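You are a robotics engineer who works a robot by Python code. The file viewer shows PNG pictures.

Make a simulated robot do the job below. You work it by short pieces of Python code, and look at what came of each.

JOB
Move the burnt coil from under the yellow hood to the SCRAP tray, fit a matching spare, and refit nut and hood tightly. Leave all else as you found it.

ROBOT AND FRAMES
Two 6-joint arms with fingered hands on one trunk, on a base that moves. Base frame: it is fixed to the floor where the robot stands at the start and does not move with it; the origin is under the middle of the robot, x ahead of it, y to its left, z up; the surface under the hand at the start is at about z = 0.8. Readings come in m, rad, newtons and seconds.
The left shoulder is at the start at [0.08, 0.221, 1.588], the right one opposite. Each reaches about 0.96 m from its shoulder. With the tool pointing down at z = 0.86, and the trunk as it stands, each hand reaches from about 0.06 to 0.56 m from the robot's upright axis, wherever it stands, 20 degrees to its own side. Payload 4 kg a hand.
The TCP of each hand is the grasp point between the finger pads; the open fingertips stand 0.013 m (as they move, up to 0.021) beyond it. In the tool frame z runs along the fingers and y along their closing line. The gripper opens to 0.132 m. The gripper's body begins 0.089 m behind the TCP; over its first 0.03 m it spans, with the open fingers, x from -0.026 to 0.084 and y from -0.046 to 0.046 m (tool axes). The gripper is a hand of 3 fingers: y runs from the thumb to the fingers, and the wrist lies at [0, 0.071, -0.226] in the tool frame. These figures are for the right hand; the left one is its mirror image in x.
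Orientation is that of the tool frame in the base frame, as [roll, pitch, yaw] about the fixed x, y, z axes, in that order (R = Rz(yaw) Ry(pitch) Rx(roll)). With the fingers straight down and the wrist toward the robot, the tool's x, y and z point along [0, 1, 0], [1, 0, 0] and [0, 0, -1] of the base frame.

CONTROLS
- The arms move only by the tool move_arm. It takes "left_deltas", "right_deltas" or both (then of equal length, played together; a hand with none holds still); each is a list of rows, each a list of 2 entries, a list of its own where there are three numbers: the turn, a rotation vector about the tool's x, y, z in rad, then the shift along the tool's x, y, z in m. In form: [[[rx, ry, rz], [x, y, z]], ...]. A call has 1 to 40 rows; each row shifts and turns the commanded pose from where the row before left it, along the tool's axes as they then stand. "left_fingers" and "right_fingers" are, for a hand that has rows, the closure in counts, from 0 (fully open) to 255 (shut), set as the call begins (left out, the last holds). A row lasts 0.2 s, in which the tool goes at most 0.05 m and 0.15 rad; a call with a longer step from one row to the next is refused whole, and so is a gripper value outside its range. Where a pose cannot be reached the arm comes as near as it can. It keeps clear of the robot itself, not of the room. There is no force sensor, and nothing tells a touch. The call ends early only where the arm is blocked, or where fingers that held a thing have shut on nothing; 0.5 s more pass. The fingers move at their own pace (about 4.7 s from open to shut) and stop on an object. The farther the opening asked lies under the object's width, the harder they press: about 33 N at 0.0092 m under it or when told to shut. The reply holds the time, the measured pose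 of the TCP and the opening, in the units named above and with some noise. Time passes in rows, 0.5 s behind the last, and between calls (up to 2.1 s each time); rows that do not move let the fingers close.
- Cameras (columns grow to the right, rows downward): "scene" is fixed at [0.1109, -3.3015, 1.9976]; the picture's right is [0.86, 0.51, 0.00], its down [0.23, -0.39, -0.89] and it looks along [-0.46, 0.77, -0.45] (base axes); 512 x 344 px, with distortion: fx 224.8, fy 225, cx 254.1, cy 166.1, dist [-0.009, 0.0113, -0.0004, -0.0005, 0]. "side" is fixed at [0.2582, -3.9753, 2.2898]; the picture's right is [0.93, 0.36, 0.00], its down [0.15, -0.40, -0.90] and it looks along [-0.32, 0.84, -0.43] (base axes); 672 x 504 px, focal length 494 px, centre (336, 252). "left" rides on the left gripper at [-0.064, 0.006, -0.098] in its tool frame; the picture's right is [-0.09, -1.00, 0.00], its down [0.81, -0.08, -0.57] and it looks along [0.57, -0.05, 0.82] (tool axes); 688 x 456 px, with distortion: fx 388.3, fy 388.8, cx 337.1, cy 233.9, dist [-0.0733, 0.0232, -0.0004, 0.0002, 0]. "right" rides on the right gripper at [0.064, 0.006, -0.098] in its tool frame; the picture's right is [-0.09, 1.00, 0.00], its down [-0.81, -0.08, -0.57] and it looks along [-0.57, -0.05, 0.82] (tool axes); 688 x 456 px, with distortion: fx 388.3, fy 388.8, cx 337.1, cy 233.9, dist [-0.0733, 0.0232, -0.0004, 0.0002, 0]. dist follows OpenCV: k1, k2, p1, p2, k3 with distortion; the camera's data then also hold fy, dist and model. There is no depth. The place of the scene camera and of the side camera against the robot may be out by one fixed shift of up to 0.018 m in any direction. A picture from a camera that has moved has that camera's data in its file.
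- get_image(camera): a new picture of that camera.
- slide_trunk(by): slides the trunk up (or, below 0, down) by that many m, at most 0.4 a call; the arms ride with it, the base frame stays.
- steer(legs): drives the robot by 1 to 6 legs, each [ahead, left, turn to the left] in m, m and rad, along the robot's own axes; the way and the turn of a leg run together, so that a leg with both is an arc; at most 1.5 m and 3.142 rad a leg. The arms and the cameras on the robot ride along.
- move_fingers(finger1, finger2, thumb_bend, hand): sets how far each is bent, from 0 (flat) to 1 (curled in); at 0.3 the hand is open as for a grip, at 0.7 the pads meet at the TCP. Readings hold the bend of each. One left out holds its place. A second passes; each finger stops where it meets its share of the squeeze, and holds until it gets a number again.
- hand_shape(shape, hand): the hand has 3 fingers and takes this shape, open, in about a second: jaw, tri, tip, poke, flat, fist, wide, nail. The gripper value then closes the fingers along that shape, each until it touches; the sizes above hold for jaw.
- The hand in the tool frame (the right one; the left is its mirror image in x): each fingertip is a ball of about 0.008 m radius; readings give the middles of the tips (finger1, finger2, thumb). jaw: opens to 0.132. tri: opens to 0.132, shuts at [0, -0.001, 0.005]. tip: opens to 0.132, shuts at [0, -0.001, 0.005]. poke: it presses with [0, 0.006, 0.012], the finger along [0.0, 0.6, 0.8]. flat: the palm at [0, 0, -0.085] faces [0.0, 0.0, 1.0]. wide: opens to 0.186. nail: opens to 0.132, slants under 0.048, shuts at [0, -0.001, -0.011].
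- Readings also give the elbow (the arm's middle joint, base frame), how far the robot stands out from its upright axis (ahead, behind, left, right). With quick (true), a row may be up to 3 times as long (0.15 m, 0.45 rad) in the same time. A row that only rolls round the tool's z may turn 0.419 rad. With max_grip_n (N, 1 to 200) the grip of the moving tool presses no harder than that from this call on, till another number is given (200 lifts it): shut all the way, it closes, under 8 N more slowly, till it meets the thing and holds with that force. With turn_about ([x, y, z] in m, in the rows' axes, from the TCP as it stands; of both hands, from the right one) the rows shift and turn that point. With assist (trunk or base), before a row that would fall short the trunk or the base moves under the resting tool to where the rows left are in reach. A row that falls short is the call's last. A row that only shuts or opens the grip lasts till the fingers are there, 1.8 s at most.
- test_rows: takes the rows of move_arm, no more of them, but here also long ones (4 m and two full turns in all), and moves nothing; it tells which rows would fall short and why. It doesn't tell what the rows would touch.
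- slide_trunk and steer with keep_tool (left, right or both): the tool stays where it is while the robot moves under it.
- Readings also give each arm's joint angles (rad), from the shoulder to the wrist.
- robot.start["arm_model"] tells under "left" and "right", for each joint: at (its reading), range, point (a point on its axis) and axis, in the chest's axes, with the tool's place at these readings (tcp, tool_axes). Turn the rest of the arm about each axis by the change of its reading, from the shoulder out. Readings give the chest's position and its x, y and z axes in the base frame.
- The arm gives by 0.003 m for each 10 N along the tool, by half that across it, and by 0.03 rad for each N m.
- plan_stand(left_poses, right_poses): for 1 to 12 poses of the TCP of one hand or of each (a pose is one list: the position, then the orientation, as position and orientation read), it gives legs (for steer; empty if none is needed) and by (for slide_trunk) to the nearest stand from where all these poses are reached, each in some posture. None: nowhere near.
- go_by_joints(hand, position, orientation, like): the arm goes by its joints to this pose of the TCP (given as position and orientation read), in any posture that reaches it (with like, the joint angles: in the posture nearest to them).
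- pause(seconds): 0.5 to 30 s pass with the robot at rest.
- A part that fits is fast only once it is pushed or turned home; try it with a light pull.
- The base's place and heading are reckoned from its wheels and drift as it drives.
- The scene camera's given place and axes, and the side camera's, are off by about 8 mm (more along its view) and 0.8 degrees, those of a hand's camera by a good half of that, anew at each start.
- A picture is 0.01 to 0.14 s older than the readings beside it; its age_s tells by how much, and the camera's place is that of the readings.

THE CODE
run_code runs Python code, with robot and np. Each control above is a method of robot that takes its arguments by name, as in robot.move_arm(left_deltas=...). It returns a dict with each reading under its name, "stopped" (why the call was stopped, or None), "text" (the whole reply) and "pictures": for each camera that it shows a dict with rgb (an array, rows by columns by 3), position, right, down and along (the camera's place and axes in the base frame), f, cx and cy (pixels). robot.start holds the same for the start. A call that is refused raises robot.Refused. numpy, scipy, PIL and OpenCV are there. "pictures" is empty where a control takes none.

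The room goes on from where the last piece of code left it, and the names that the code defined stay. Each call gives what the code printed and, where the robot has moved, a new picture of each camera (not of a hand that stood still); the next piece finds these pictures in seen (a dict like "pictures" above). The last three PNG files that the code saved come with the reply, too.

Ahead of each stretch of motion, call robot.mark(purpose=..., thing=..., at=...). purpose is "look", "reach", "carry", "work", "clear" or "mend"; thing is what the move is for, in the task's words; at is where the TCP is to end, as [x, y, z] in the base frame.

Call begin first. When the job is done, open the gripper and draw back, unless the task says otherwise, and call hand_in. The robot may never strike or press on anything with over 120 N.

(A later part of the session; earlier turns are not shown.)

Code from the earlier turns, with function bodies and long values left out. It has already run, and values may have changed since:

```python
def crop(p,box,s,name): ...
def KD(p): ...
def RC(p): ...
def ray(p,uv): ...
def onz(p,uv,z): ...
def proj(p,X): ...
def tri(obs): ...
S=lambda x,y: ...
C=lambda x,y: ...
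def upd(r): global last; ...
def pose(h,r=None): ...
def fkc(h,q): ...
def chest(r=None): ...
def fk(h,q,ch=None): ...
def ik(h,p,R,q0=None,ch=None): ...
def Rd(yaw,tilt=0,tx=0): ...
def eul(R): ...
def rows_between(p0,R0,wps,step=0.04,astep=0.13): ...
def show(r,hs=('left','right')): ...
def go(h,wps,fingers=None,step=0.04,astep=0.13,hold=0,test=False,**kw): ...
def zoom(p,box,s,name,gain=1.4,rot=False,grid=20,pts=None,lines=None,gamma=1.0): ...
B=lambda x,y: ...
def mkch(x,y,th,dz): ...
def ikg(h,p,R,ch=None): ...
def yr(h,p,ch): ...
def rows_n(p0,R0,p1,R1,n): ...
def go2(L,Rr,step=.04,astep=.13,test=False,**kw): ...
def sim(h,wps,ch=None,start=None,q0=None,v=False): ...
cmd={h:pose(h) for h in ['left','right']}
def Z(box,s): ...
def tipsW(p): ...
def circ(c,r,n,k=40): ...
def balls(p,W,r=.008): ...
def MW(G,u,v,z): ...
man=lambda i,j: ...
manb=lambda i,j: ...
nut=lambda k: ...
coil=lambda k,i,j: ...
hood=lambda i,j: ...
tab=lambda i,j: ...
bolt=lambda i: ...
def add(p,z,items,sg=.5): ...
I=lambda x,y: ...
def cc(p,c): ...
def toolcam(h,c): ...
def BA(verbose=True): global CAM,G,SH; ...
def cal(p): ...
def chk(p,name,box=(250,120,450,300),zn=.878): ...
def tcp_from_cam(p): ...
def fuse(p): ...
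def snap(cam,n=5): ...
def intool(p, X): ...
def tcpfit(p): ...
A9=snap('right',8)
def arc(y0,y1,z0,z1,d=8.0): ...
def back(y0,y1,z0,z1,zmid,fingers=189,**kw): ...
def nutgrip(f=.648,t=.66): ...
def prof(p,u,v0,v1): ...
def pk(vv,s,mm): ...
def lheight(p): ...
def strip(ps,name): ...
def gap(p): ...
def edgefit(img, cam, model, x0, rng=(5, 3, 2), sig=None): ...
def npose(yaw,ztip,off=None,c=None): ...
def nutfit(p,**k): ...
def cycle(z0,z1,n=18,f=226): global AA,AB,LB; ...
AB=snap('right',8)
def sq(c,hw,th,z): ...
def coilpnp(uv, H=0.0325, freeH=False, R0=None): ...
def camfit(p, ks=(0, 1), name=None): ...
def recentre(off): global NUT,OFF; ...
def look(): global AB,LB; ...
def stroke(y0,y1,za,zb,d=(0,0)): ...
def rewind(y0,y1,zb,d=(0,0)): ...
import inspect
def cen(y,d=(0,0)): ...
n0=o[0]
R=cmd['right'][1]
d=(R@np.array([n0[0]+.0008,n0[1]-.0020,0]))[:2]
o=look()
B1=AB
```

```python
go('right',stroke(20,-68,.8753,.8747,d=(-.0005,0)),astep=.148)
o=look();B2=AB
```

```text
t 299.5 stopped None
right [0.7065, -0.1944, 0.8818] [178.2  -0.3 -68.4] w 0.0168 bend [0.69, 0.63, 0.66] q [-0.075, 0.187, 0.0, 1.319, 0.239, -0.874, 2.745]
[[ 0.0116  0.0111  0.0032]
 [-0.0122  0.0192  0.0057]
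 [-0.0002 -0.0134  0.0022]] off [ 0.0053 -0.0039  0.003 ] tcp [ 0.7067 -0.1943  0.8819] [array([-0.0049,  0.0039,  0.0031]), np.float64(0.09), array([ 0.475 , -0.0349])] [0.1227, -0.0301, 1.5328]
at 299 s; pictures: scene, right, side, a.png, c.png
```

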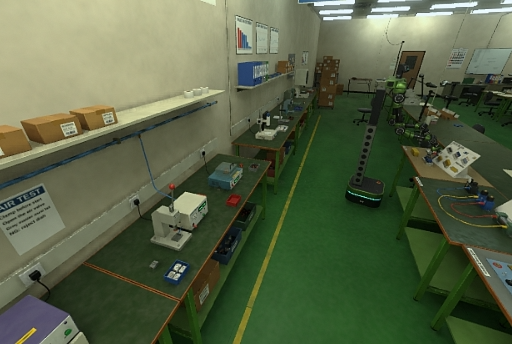

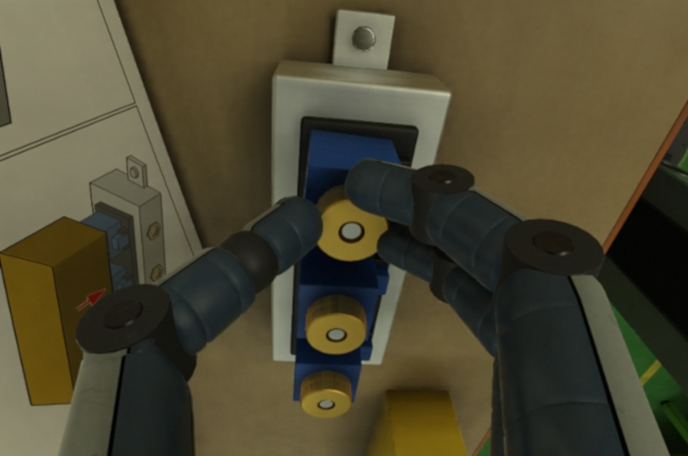

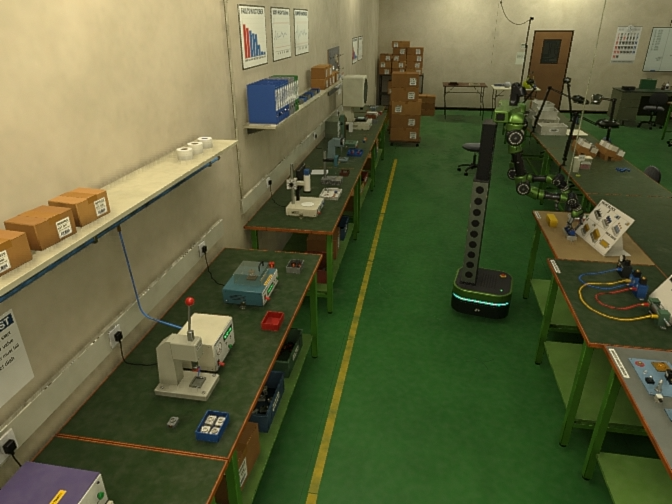

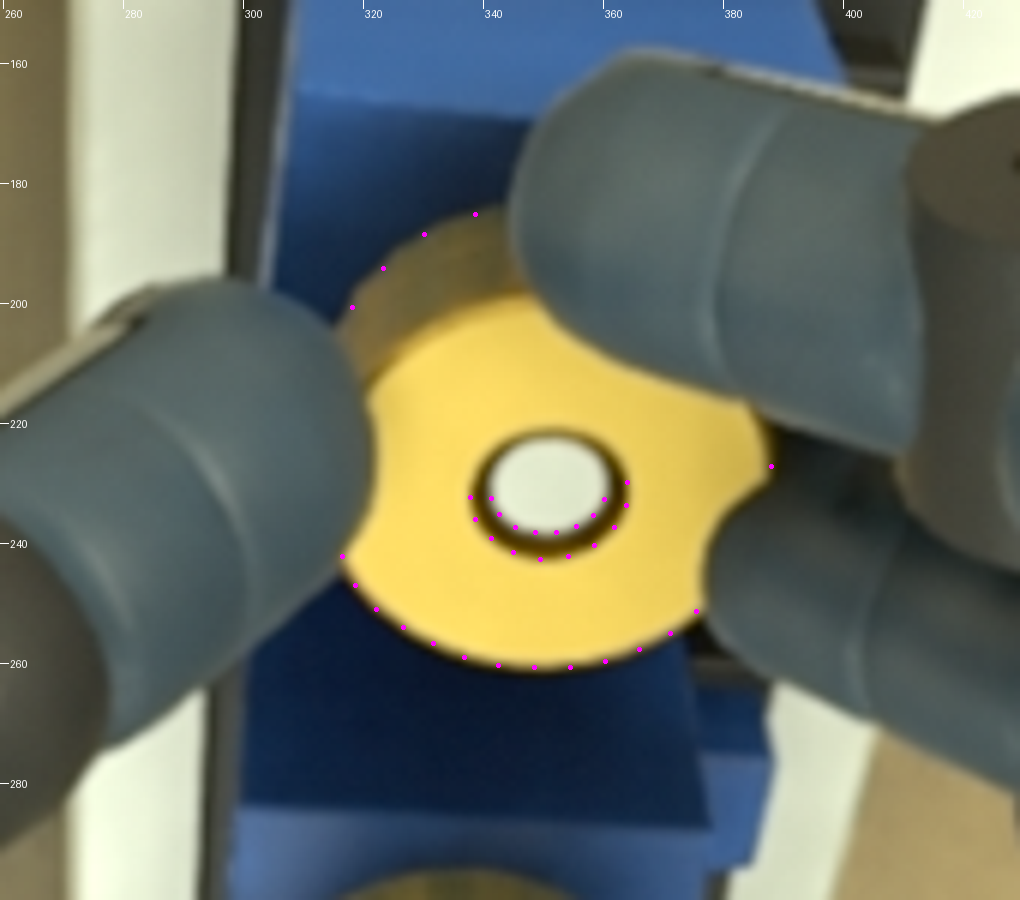

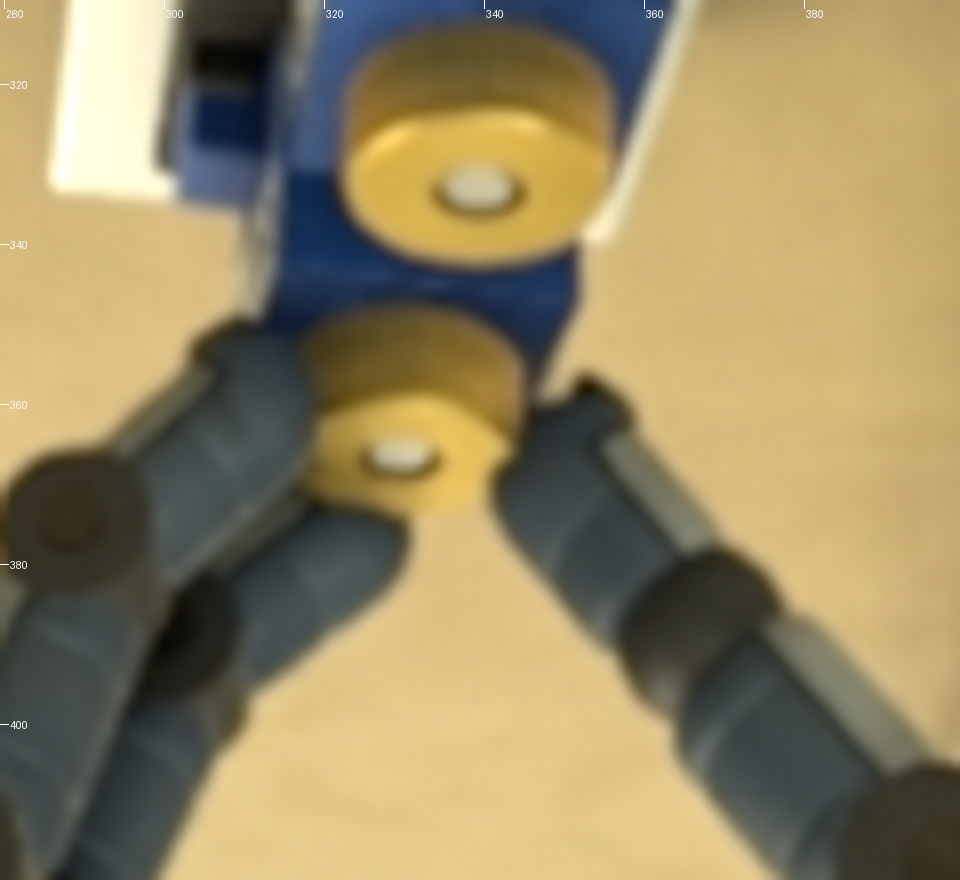

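```python
for k,v in list(globals().items()):
    if isinstance(v,dict) and 'rgb' in v and 'tcp' in v:
        print(k,np.round(v['tcp'][0],4),np.round(np.degrees(eul(v['tcp'][1])),1), np.round(np.array(v['tips'])[:,1],4) if 'tips' in v else '')
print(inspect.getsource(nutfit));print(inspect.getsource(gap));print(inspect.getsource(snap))
```

```text
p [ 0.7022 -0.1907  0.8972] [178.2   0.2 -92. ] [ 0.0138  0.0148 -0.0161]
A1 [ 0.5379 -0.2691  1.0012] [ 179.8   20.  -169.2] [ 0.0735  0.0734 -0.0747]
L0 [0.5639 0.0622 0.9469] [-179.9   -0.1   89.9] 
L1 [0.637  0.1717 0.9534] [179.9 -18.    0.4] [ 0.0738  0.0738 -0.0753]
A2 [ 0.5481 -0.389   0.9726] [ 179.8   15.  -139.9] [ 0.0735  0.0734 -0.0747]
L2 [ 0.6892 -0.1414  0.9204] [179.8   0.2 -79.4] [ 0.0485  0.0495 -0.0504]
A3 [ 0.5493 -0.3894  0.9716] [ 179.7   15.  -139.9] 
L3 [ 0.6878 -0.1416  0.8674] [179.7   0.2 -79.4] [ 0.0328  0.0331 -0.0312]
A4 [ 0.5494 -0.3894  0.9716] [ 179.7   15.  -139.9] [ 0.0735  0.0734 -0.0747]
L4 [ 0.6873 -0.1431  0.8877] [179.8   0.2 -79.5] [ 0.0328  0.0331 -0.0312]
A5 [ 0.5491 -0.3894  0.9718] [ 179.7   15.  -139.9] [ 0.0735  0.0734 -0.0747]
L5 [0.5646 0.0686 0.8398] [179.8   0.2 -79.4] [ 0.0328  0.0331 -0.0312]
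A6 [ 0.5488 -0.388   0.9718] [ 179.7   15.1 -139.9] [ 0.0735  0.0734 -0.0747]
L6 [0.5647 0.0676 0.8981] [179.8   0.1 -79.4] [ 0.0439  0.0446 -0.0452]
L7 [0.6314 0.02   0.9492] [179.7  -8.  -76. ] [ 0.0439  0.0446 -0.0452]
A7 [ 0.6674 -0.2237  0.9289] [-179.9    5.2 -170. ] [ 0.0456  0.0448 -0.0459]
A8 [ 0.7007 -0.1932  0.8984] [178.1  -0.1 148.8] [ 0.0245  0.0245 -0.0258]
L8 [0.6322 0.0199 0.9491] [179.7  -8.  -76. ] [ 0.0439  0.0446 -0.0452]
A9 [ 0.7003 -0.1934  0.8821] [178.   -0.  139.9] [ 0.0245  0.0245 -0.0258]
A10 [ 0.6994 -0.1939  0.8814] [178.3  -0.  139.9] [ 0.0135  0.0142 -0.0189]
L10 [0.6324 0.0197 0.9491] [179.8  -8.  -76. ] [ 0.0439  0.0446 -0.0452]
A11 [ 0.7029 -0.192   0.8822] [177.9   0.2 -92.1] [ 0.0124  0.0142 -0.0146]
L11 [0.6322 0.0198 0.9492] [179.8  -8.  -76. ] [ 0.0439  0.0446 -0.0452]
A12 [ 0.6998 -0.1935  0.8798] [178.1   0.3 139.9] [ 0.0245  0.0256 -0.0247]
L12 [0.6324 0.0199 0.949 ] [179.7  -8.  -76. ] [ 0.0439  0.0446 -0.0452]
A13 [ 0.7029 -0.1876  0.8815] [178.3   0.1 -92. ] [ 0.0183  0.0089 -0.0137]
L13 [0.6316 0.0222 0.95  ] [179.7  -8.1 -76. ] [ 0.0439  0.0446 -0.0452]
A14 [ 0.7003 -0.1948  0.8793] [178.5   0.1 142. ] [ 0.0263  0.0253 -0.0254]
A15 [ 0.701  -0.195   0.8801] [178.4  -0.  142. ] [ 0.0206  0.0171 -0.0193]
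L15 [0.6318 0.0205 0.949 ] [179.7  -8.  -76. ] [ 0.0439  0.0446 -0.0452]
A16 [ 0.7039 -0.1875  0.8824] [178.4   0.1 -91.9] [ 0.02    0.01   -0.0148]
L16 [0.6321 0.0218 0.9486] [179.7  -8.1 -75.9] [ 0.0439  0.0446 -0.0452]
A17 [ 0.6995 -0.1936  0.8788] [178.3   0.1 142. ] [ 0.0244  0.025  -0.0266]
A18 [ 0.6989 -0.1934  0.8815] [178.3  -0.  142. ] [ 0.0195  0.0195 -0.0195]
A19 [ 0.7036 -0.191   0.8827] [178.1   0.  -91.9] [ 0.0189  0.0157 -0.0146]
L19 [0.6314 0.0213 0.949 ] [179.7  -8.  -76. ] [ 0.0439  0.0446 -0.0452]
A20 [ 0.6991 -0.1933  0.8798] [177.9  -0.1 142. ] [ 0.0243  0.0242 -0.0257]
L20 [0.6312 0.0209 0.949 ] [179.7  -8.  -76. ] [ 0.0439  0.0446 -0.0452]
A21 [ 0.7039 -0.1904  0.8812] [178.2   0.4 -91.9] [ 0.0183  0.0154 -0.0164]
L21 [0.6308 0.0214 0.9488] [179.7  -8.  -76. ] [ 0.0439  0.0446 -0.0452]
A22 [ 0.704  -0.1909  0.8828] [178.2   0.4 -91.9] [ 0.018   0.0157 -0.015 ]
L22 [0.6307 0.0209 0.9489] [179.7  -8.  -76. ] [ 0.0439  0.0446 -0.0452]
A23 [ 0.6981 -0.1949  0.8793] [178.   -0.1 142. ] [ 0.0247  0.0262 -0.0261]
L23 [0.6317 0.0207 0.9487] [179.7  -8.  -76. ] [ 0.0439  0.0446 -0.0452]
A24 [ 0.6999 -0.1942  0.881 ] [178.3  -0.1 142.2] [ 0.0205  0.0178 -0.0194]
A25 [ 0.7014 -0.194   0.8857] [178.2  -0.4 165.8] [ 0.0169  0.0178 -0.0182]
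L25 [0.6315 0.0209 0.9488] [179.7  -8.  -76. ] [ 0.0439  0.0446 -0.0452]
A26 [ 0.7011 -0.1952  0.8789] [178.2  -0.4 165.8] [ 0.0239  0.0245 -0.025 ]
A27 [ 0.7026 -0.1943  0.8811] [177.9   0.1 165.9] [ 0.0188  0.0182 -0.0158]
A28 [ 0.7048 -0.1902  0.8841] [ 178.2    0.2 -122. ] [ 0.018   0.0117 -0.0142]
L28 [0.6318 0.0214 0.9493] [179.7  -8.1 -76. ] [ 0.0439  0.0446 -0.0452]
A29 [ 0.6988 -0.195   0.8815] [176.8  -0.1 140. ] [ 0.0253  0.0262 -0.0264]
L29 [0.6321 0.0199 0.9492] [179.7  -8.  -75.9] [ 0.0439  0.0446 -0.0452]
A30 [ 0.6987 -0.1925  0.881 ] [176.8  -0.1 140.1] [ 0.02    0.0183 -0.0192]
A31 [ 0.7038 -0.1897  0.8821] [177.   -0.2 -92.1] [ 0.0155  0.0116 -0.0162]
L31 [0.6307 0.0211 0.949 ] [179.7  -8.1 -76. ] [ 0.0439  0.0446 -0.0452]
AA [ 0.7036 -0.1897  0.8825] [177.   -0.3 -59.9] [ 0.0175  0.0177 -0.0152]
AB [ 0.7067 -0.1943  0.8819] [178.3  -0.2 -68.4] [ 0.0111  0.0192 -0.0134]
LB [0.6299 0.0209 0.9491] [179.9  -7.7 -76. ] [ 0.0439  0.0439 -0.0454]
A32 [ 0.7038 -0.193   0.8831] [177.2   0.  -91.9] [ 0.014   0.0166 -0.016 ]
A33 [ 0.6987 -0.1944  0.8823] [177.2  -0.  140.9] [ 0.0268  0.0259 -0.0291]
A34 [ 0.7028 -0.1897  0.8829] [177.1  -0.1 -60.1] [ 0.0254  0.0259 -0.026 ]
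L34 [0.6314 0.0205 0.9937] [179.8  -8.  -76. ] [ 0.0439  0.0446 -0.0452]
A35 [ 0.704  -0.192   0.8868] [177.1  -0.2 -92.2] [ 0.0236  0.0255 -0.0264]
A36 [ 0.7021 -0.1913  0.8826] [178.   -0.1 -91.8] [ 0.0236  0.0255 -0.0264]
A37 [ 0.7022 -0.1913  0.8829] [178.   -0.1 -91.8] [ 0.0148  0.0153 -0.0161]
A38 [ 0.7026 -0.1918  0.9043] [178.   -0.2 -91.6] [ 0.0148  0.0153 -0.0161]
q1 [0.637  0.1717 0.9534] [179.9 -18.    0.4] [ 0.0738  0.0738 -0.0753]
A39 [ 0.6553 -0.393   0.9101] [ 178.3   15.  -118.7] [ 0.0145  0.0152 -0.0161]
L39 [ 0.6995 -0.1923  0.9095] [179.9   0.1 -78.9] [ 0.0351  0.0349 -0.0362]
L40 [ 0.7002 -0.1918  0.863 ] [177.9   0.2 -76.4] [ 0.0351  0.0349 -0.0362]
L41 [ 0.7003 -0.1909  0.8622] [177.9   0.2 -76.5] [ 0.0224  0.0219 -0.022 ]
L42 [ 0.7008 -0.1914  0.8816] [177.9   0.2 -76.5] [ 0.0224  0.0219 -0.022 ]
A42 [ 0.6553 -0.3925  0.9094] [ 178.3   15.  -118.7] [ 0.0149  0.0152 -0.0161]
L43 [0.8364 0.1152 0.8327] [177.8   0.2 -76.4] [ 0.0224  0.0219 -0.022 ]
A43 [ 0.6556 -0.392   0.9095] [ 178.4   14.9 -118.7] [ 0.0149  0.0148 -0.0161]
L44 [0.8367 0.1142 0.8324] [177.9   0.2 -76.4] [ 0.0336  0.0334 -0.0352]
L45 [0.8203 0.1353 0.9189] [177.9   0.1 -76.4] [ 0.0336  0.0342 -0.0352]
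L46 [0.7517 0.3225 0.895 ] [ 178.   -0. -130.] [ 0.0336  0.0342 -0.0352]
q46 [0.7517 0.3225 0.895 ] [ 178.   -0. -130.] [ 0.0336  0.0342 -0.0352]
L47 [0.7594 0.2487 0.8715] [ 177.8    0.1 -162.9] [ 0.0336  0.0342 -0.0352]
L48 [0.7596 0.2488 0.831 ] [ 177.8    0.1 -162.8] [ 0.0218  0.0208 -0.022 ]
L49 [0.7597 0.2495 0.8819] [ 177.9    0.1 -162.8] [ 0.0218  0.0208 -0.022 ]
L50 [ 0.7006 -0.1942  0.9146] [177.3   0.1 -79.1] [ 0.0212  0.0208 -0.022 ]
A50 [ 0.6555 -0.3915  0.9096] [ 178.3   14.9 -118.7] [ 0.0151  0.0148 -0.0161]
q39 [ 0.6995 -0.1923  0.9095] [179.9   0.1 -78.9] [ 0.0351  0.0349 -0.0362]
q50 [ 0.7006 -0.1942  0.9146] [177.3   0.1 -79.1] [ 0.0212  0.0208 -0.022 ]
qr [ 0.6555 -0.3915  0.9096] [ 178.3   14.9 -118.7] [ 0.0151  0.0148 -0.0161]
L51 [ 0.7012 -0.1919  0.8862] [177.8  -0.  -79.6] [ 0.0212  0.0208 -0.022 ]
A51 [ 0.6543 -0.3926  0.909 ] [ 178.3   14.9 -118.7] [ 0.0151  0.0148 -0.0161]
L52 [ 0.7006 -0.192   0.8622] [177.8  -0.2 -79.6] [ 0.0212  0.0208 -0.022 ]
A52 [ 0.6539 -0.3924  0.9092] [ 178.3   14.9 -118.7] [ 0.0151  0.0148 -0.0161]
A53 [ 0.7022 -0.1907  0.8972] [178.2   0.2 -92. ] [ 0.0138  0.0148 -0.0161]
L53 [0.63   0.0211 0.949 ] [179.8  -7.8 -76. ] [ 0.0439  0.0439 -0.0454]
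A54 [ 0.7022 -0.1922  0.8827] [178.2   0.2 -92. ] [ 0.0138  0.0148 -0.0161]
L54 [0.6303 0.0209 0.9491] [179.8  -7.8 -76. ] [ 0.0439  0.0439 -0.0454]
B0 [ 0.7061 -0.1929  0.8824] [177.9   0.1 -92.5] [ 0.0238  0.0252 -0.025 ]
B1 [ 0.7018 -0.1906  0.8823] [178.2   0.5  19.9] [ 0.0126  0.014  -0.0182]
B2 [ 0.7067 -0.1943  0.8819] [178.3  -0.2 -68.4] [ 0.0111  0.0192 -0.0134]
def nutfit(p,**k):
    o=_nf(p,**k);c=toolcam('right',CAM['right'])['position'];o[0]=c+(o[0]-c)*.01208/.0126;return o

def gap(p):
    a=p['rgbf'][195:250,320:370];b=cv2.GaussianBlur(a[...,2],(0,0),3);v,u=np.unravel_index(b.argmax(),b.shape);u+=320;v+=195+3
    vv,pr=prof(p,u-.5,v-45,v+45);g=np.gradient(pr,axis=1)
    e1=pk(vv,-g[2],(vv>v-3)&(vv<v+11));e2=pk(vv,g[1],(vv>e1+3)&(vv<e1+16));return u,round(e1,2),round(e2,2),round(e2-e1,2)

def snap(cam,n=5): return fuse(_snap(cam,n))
at 299 s; pictures: none, as the robot has not moved
```

```python
OFF=np.array([-.0003,.0018,.0042])
rewind(-68,140,.8752,d=(-.001,0))
o=look();B3=AB
print(nutfit(A9,name='b.png'),gap(A9),gap(B3))
```

```text
t 300.9 stopped None
right [0.7055, -0.1935, 0.8815] [178.2  -0.3 -68.3] w 0.0344 bend [0.59, 0.6, 0.6] q [-0.077, 0.187, 0.0, 1.318, 0.239, -0.869, 2.744]
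t 306.5 stopped None
right [0.7029, -0.1942, 0.8828] [178.1   0.1 139.6] w 0.0345 bend [0.6, 0.6, 0.6] q [-0.19, 0.545, 0.0, 0.784, -0.414, -1.848, -0.682]
[[ 0.0124  0.025   0.0045]
 [-0.0123  0.0239  0.0052]
 [-0.0002 -0.0262  0.0043]] off [ 0.0057 -0.0034  0.0041] tcp [ 0.703  -0.1945  0.8835] [array([0.0035, 0.0003, 0.0038]), np.float64(0.25), array([ 0.1401, -0.0484])] [0.1234, -0.0304, 1.5326]
[array([0.0001, 0.0012, 0.0029]), np.float64(0.26), array([-0.2482, -0.0358])] (np.int64(341), np.float64(228.07), np.float64(231.83), np.float64(3.76)) (np.int64(338), np.float64(217.25), np.float64(221.94), np.float64(4.69))
at 307 s; pictures: scene, right, side, a.png, c.png, b.png
```

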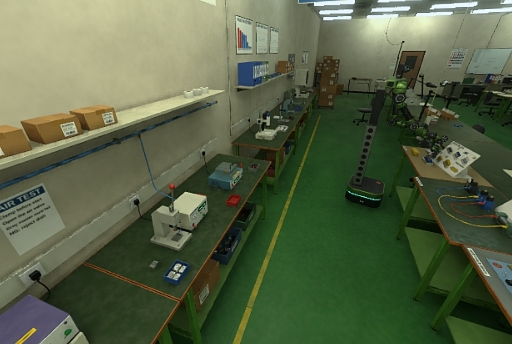

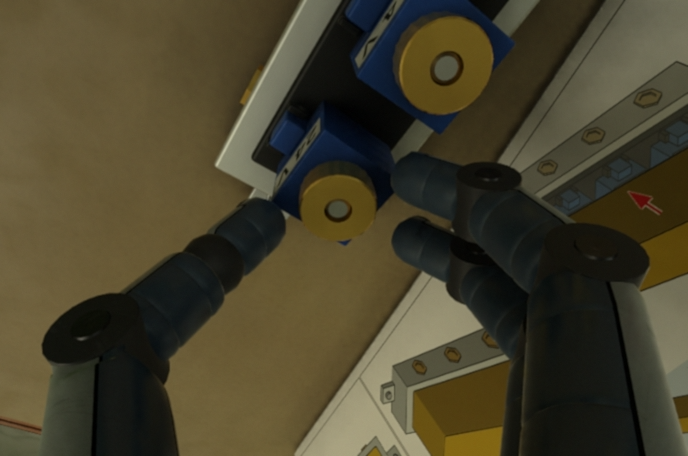

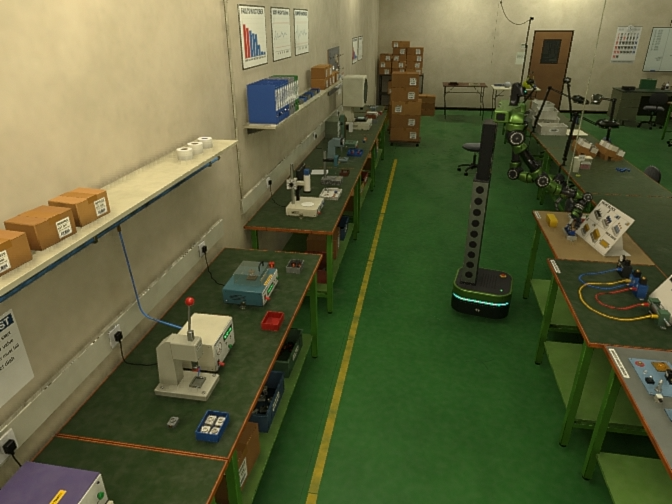

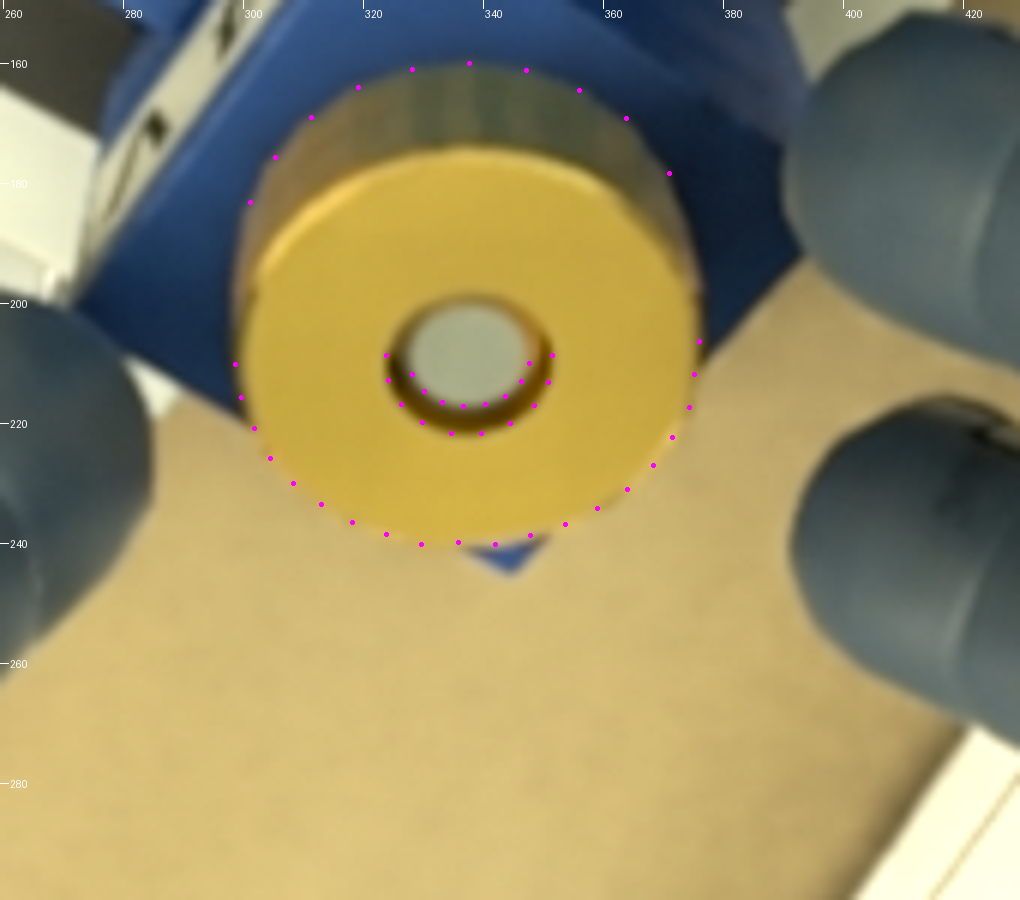

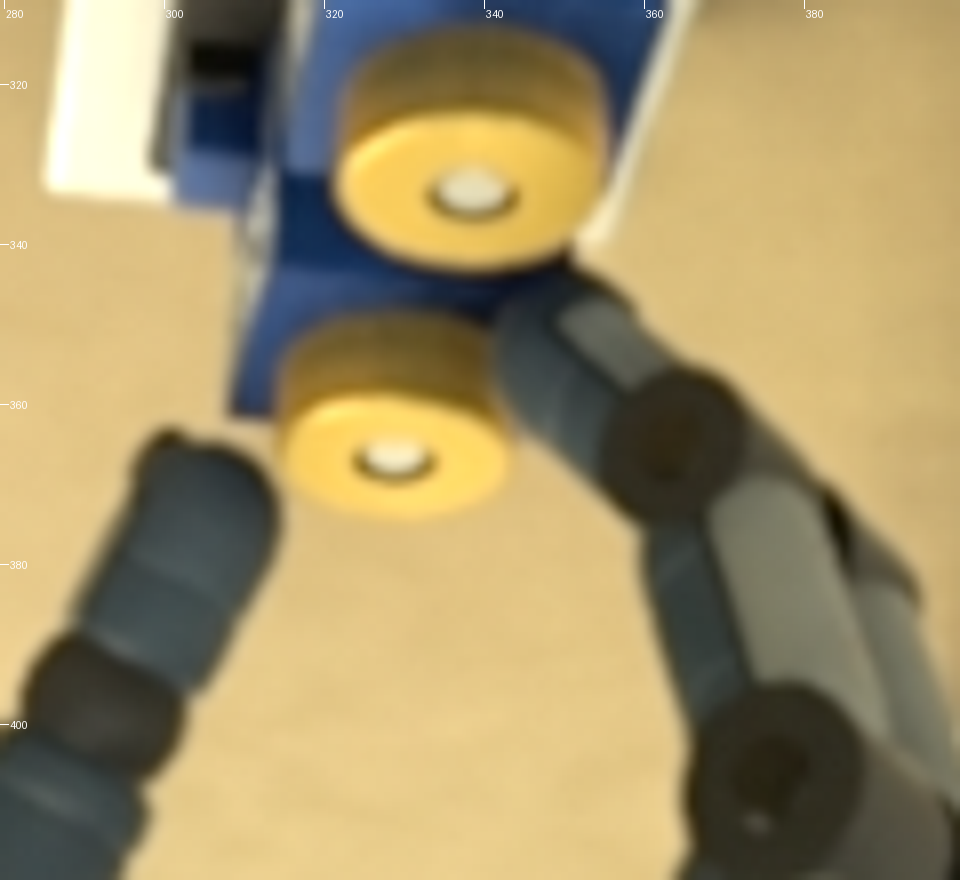

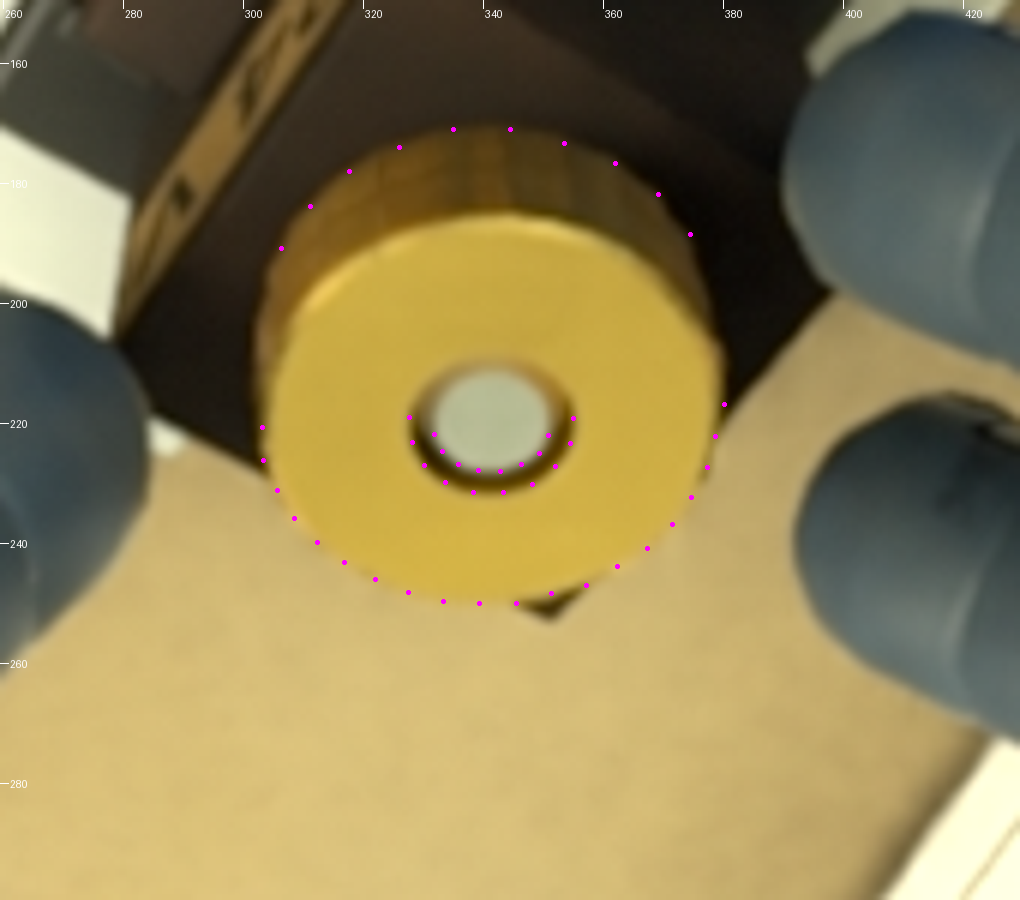

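```python
robot.mark(purpose='work',thing='tighten the nut',at=[.700,-.192,.881])
R=cmd['right'][1];dd=R@(o[0]-np.array([0,.0018,.0018]));D=np.array([-.001,0])+dd[:2];zt=.8752+dd[2];print(D,zt)
go('right',[npose(140,zt,c=cen(140,D))],fingers=205,hold=1)
o=look();B4=AB
```

```text
[-0.0046  0.0012] 0.873159543653514
t 307.5 stopped None
right [0.6987, -0.1939, 0.8813] [178.    0.3 139.7] w 0.0286 bend [0.63, 0.63, 0.62] q [-0.192, 0.531, 0.0, 0.801, -0.414, -1.854, -0.679]
[[ 0.0123  0.0198  0.004 ]
 [-0.0118  0.0214  0.0038]
 [-0.0009 -0.0207  0.0032]] off [ 0.0054 -0.0041  0.004 ] tcp [ 0.6991 -0.194   0.8813] [array([-0.0002,  0.0023,  0.0021]), np.float64(0.19), array([ 0.1443, -0.0197])] [0.1235, -0.0305, 1.5326]
at 308 s; pictures: scene, right, side, a.png, c.png
```

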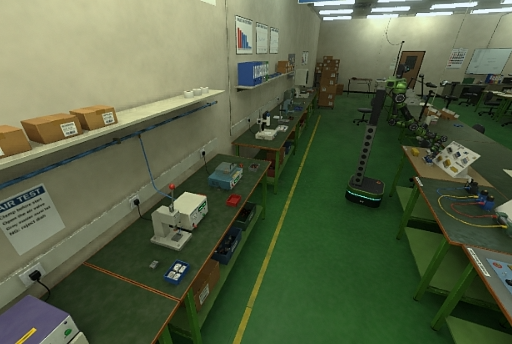

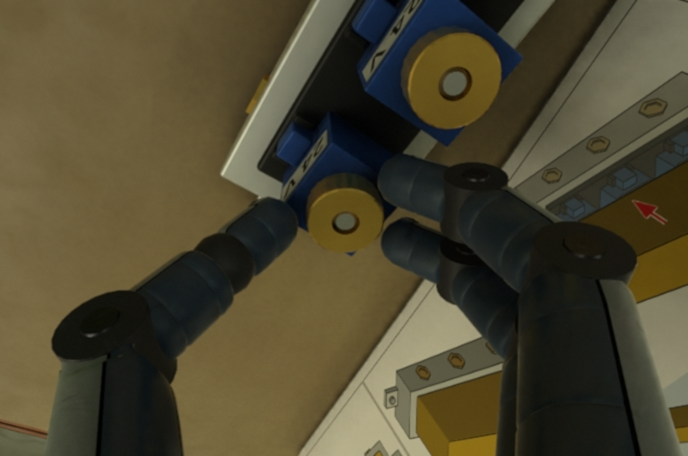

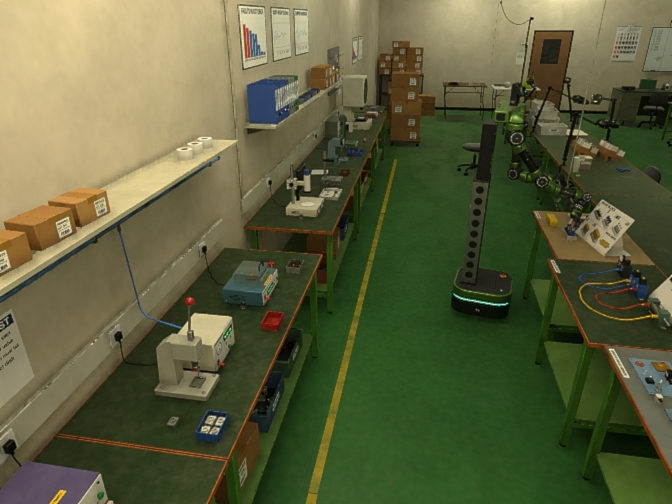

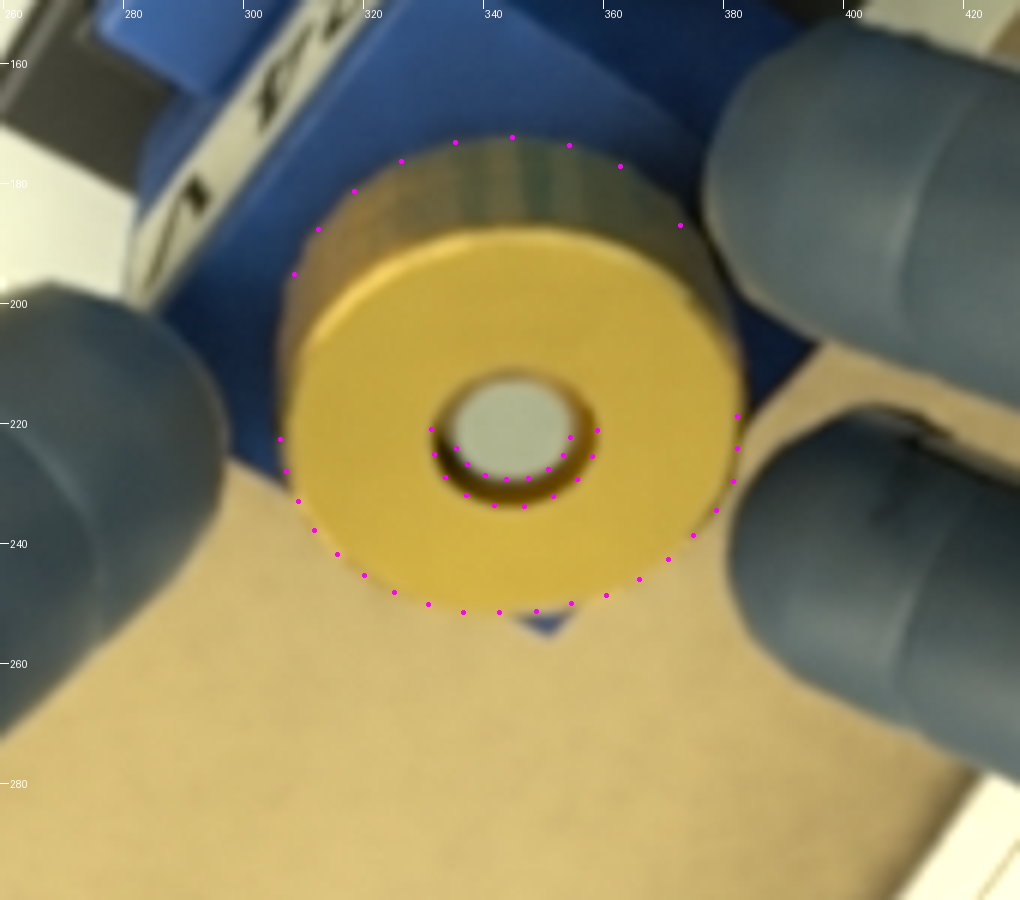

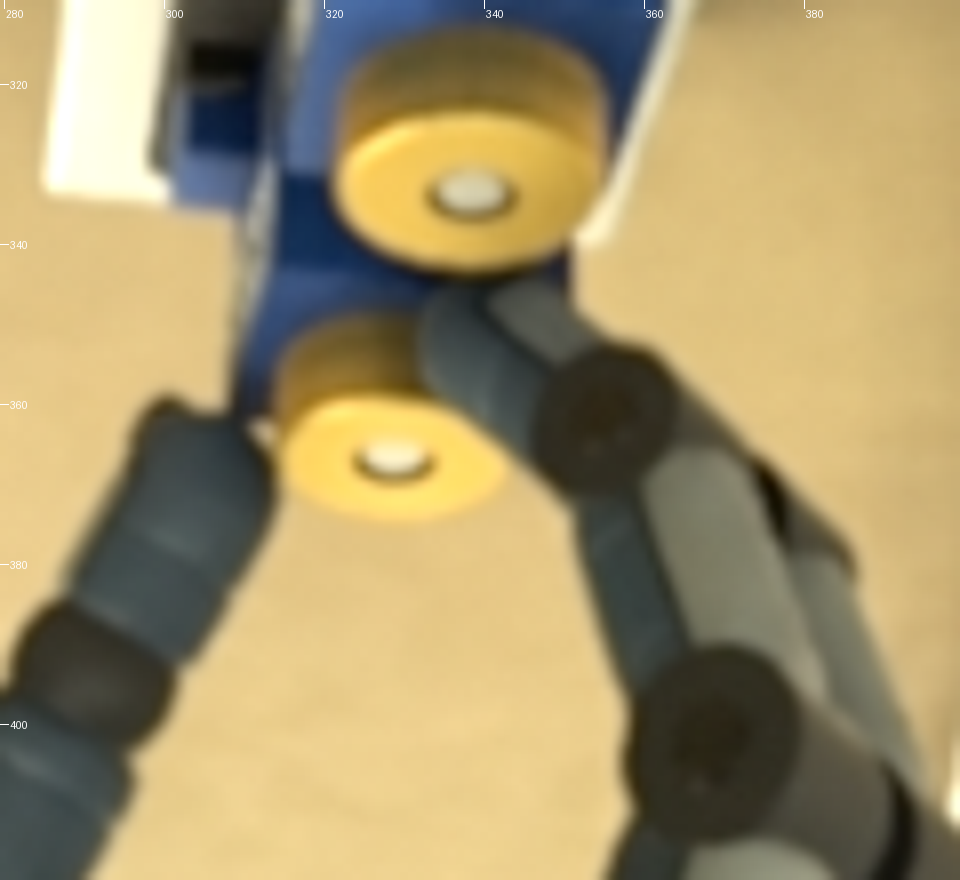

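```python
go('right',[],fingers=246,hold=2,max_grip_n=22)
o=look();B5=AB;nutfit(B5,name='b.png')
go('right',stroke(140,80,zt,zt-.0003,d=D),astep=.148)
o=look();B6=AB;print(gap(B5),gap(B6))
```

```text
t 308.5 stopped None
right [0.6984, -0.1953, 0.881] [178.1   0.1 139.7] w 0.0226 bend [0.66, 0.66, 0.63] q [-0.192, 0.532, 0.0, 0.798, -0.414, -1.854, -0.679]
[[ 0.0126  0.0152  0.0043]
 [-0.0125  0.0162  0.0045]
 [-0.0001 -0.018   0.0022]] off [ 0.0046 -0.0049  0.0038] tcp [ 0.6983 -0.1948  0.8811] [array([0.0001, 0.0036, 0.0016]), np.float64(0.24), array([0.1666, 0.002 ])] [0.1232, -0.0309, 1.5326]
t 310.6 stopped None
right [0.6975, -0.1922, 0.8803] [178.4   0.1  79.8] w 0.0204 bend [0.67, 0.67, 0.64] q [-0.084, 0.606, 0.0, 0.668, 0.171, -1.92, 0.265]
[[ 0.012   0.0147  0.002 ]
 [-0.0112  0.0148  0.003 ]
 [-0.0003 -0.0149  0.0024]] off [ 0.0048 -0.0036  0.0035] tcp [ 0.6981 -0.1918  0.8805] [array([0.0004, 0.0021, 0.0014]), np.float64(0.11), array([-0.1325,  0.0568])] [0.123, -0.0308, 1.5327]
(np.int64(348), np.float64(229.33), np.float64(233.92), np.float64(4.59)) (np.int64(343), np.float64(229.68), np.float64(233.4), np.float64(3.72))
at 311 s; pictures: scene, right, side, b.png, a.png, c.png
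```

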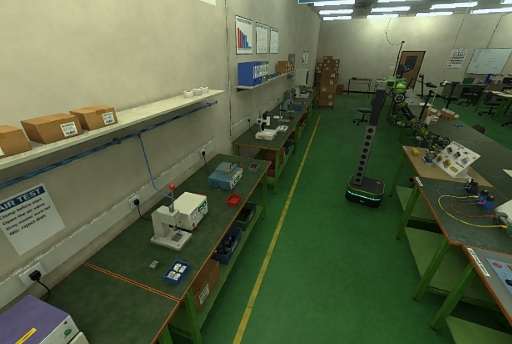

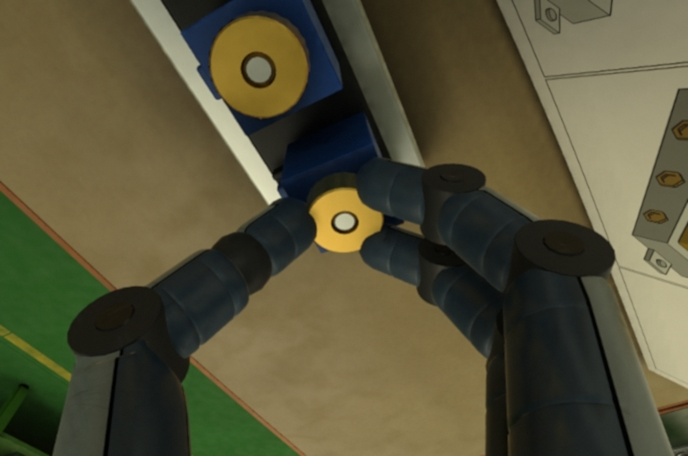

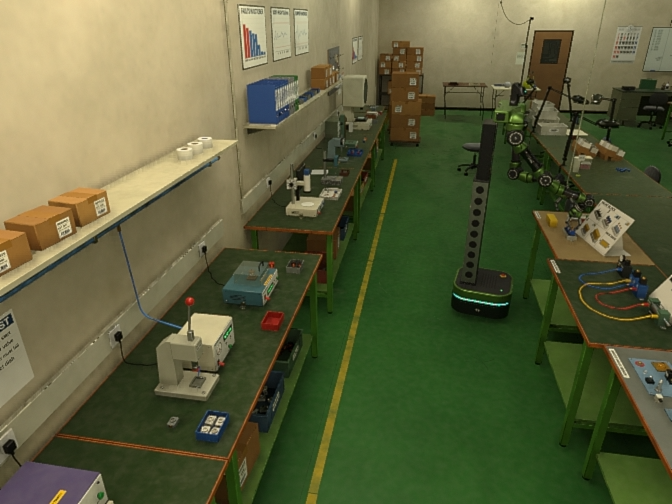

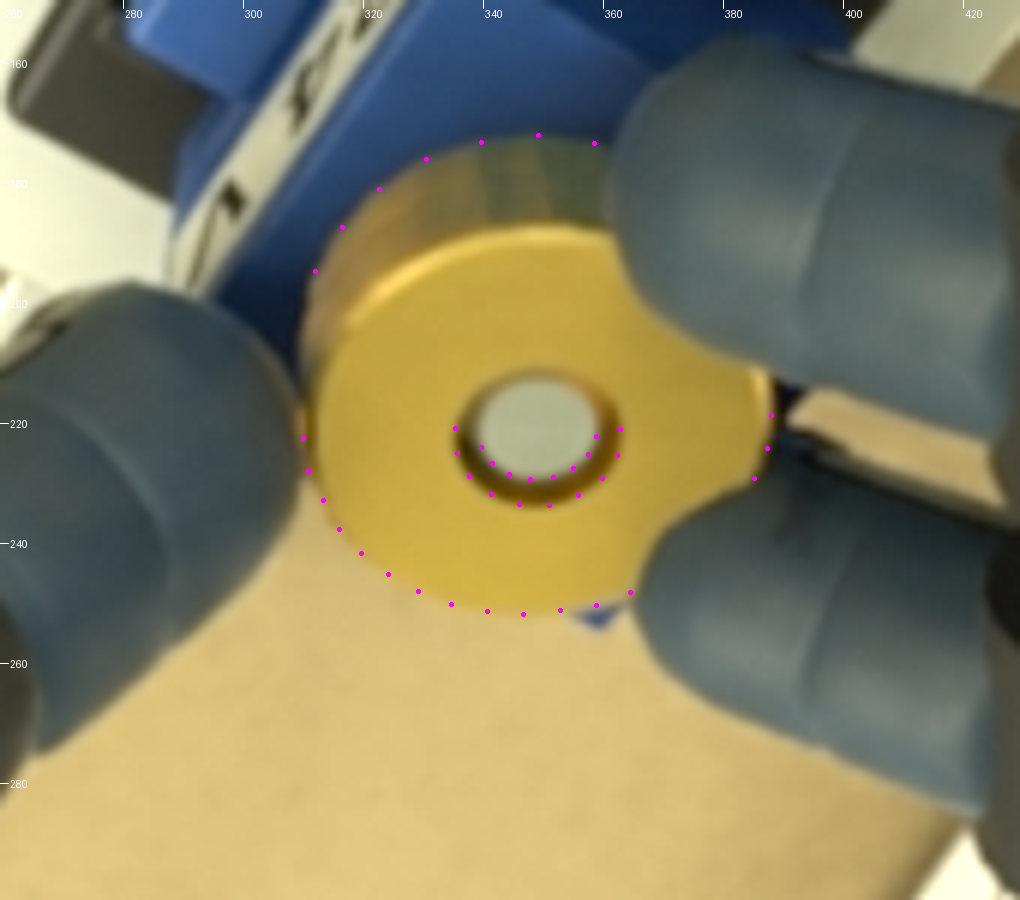

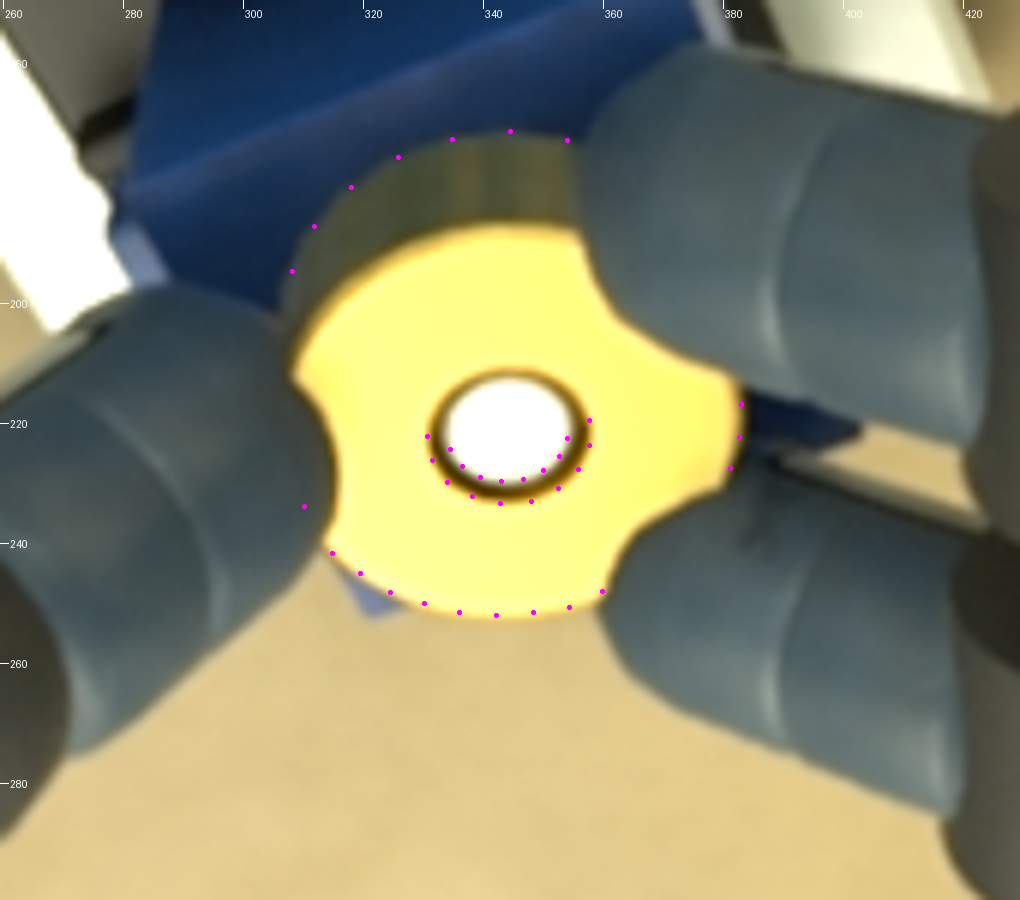

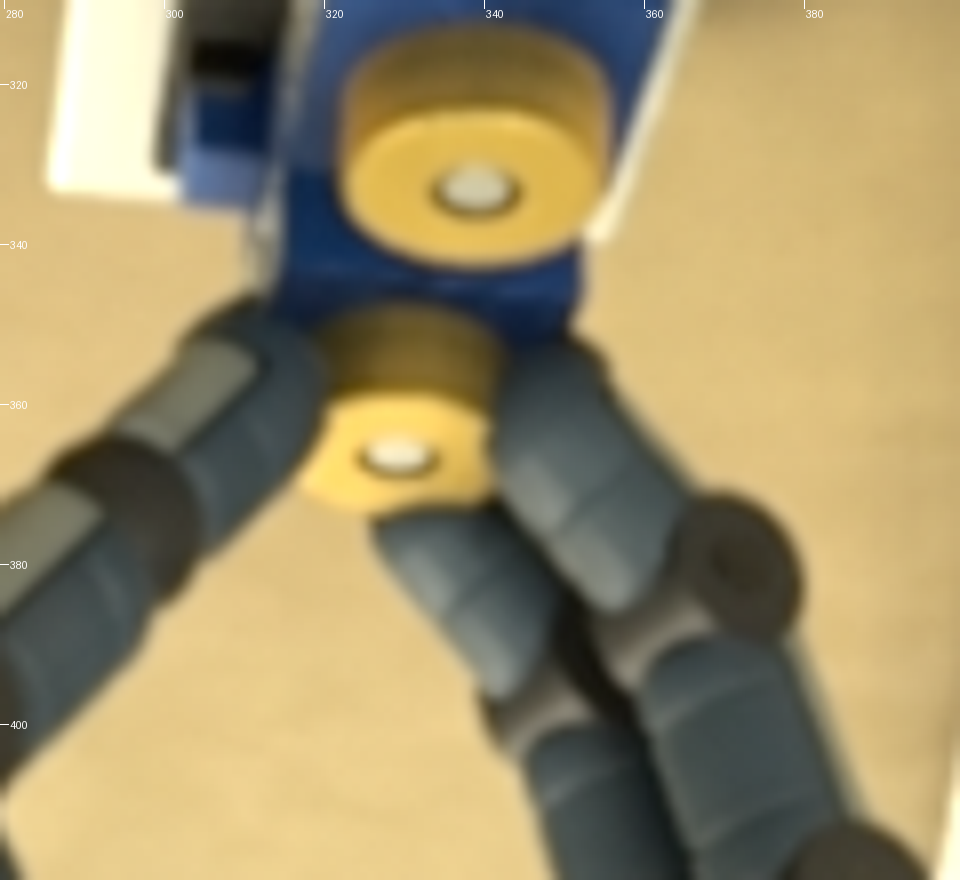

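```python
go('right',stroke(80,50,zt-.0003,zt-.0005,d=D),astep=.148,fingers=250,max_grip_n=28)
o=look();B7=AB;nutfit(B7,name='b.png')
if abs(o[0][0])<.003:
    go('right',stroke(50,20,zt-.0005,zt-.0006,d=D),astep=.148)
    o=look();B8=AB;print(gap(B7),gap(B8),gap(B1))
```

```text
t 311.9 stopped None
right [0.6932, -0.1969, 0.882] [178.3   0.7  50.5] w 0.0189 bend [0.65, 0.76, 0.64] q [-0.031, 0.525, 0.0, 0.806, 0.429, -1.847, 0.737]
[[ 0.0118  0.0175  0.0039]
 [-0.0126 -0.002  -0.0025]
 [ 0.0002 -0.0166  0.0012]] off [-0.0003 -0.0094  0.0046] tcp [ 0.6935 -0.1967  0.8814] [array([0.0035, 0.0016, 0.003 ]), np.float64(0.0), array([ 3.4212, -0.3094])] [0.1202, -0.0326, 1.5312]
at 312 s; pictures: scene, right, side, a.png, c.png, b.png
```

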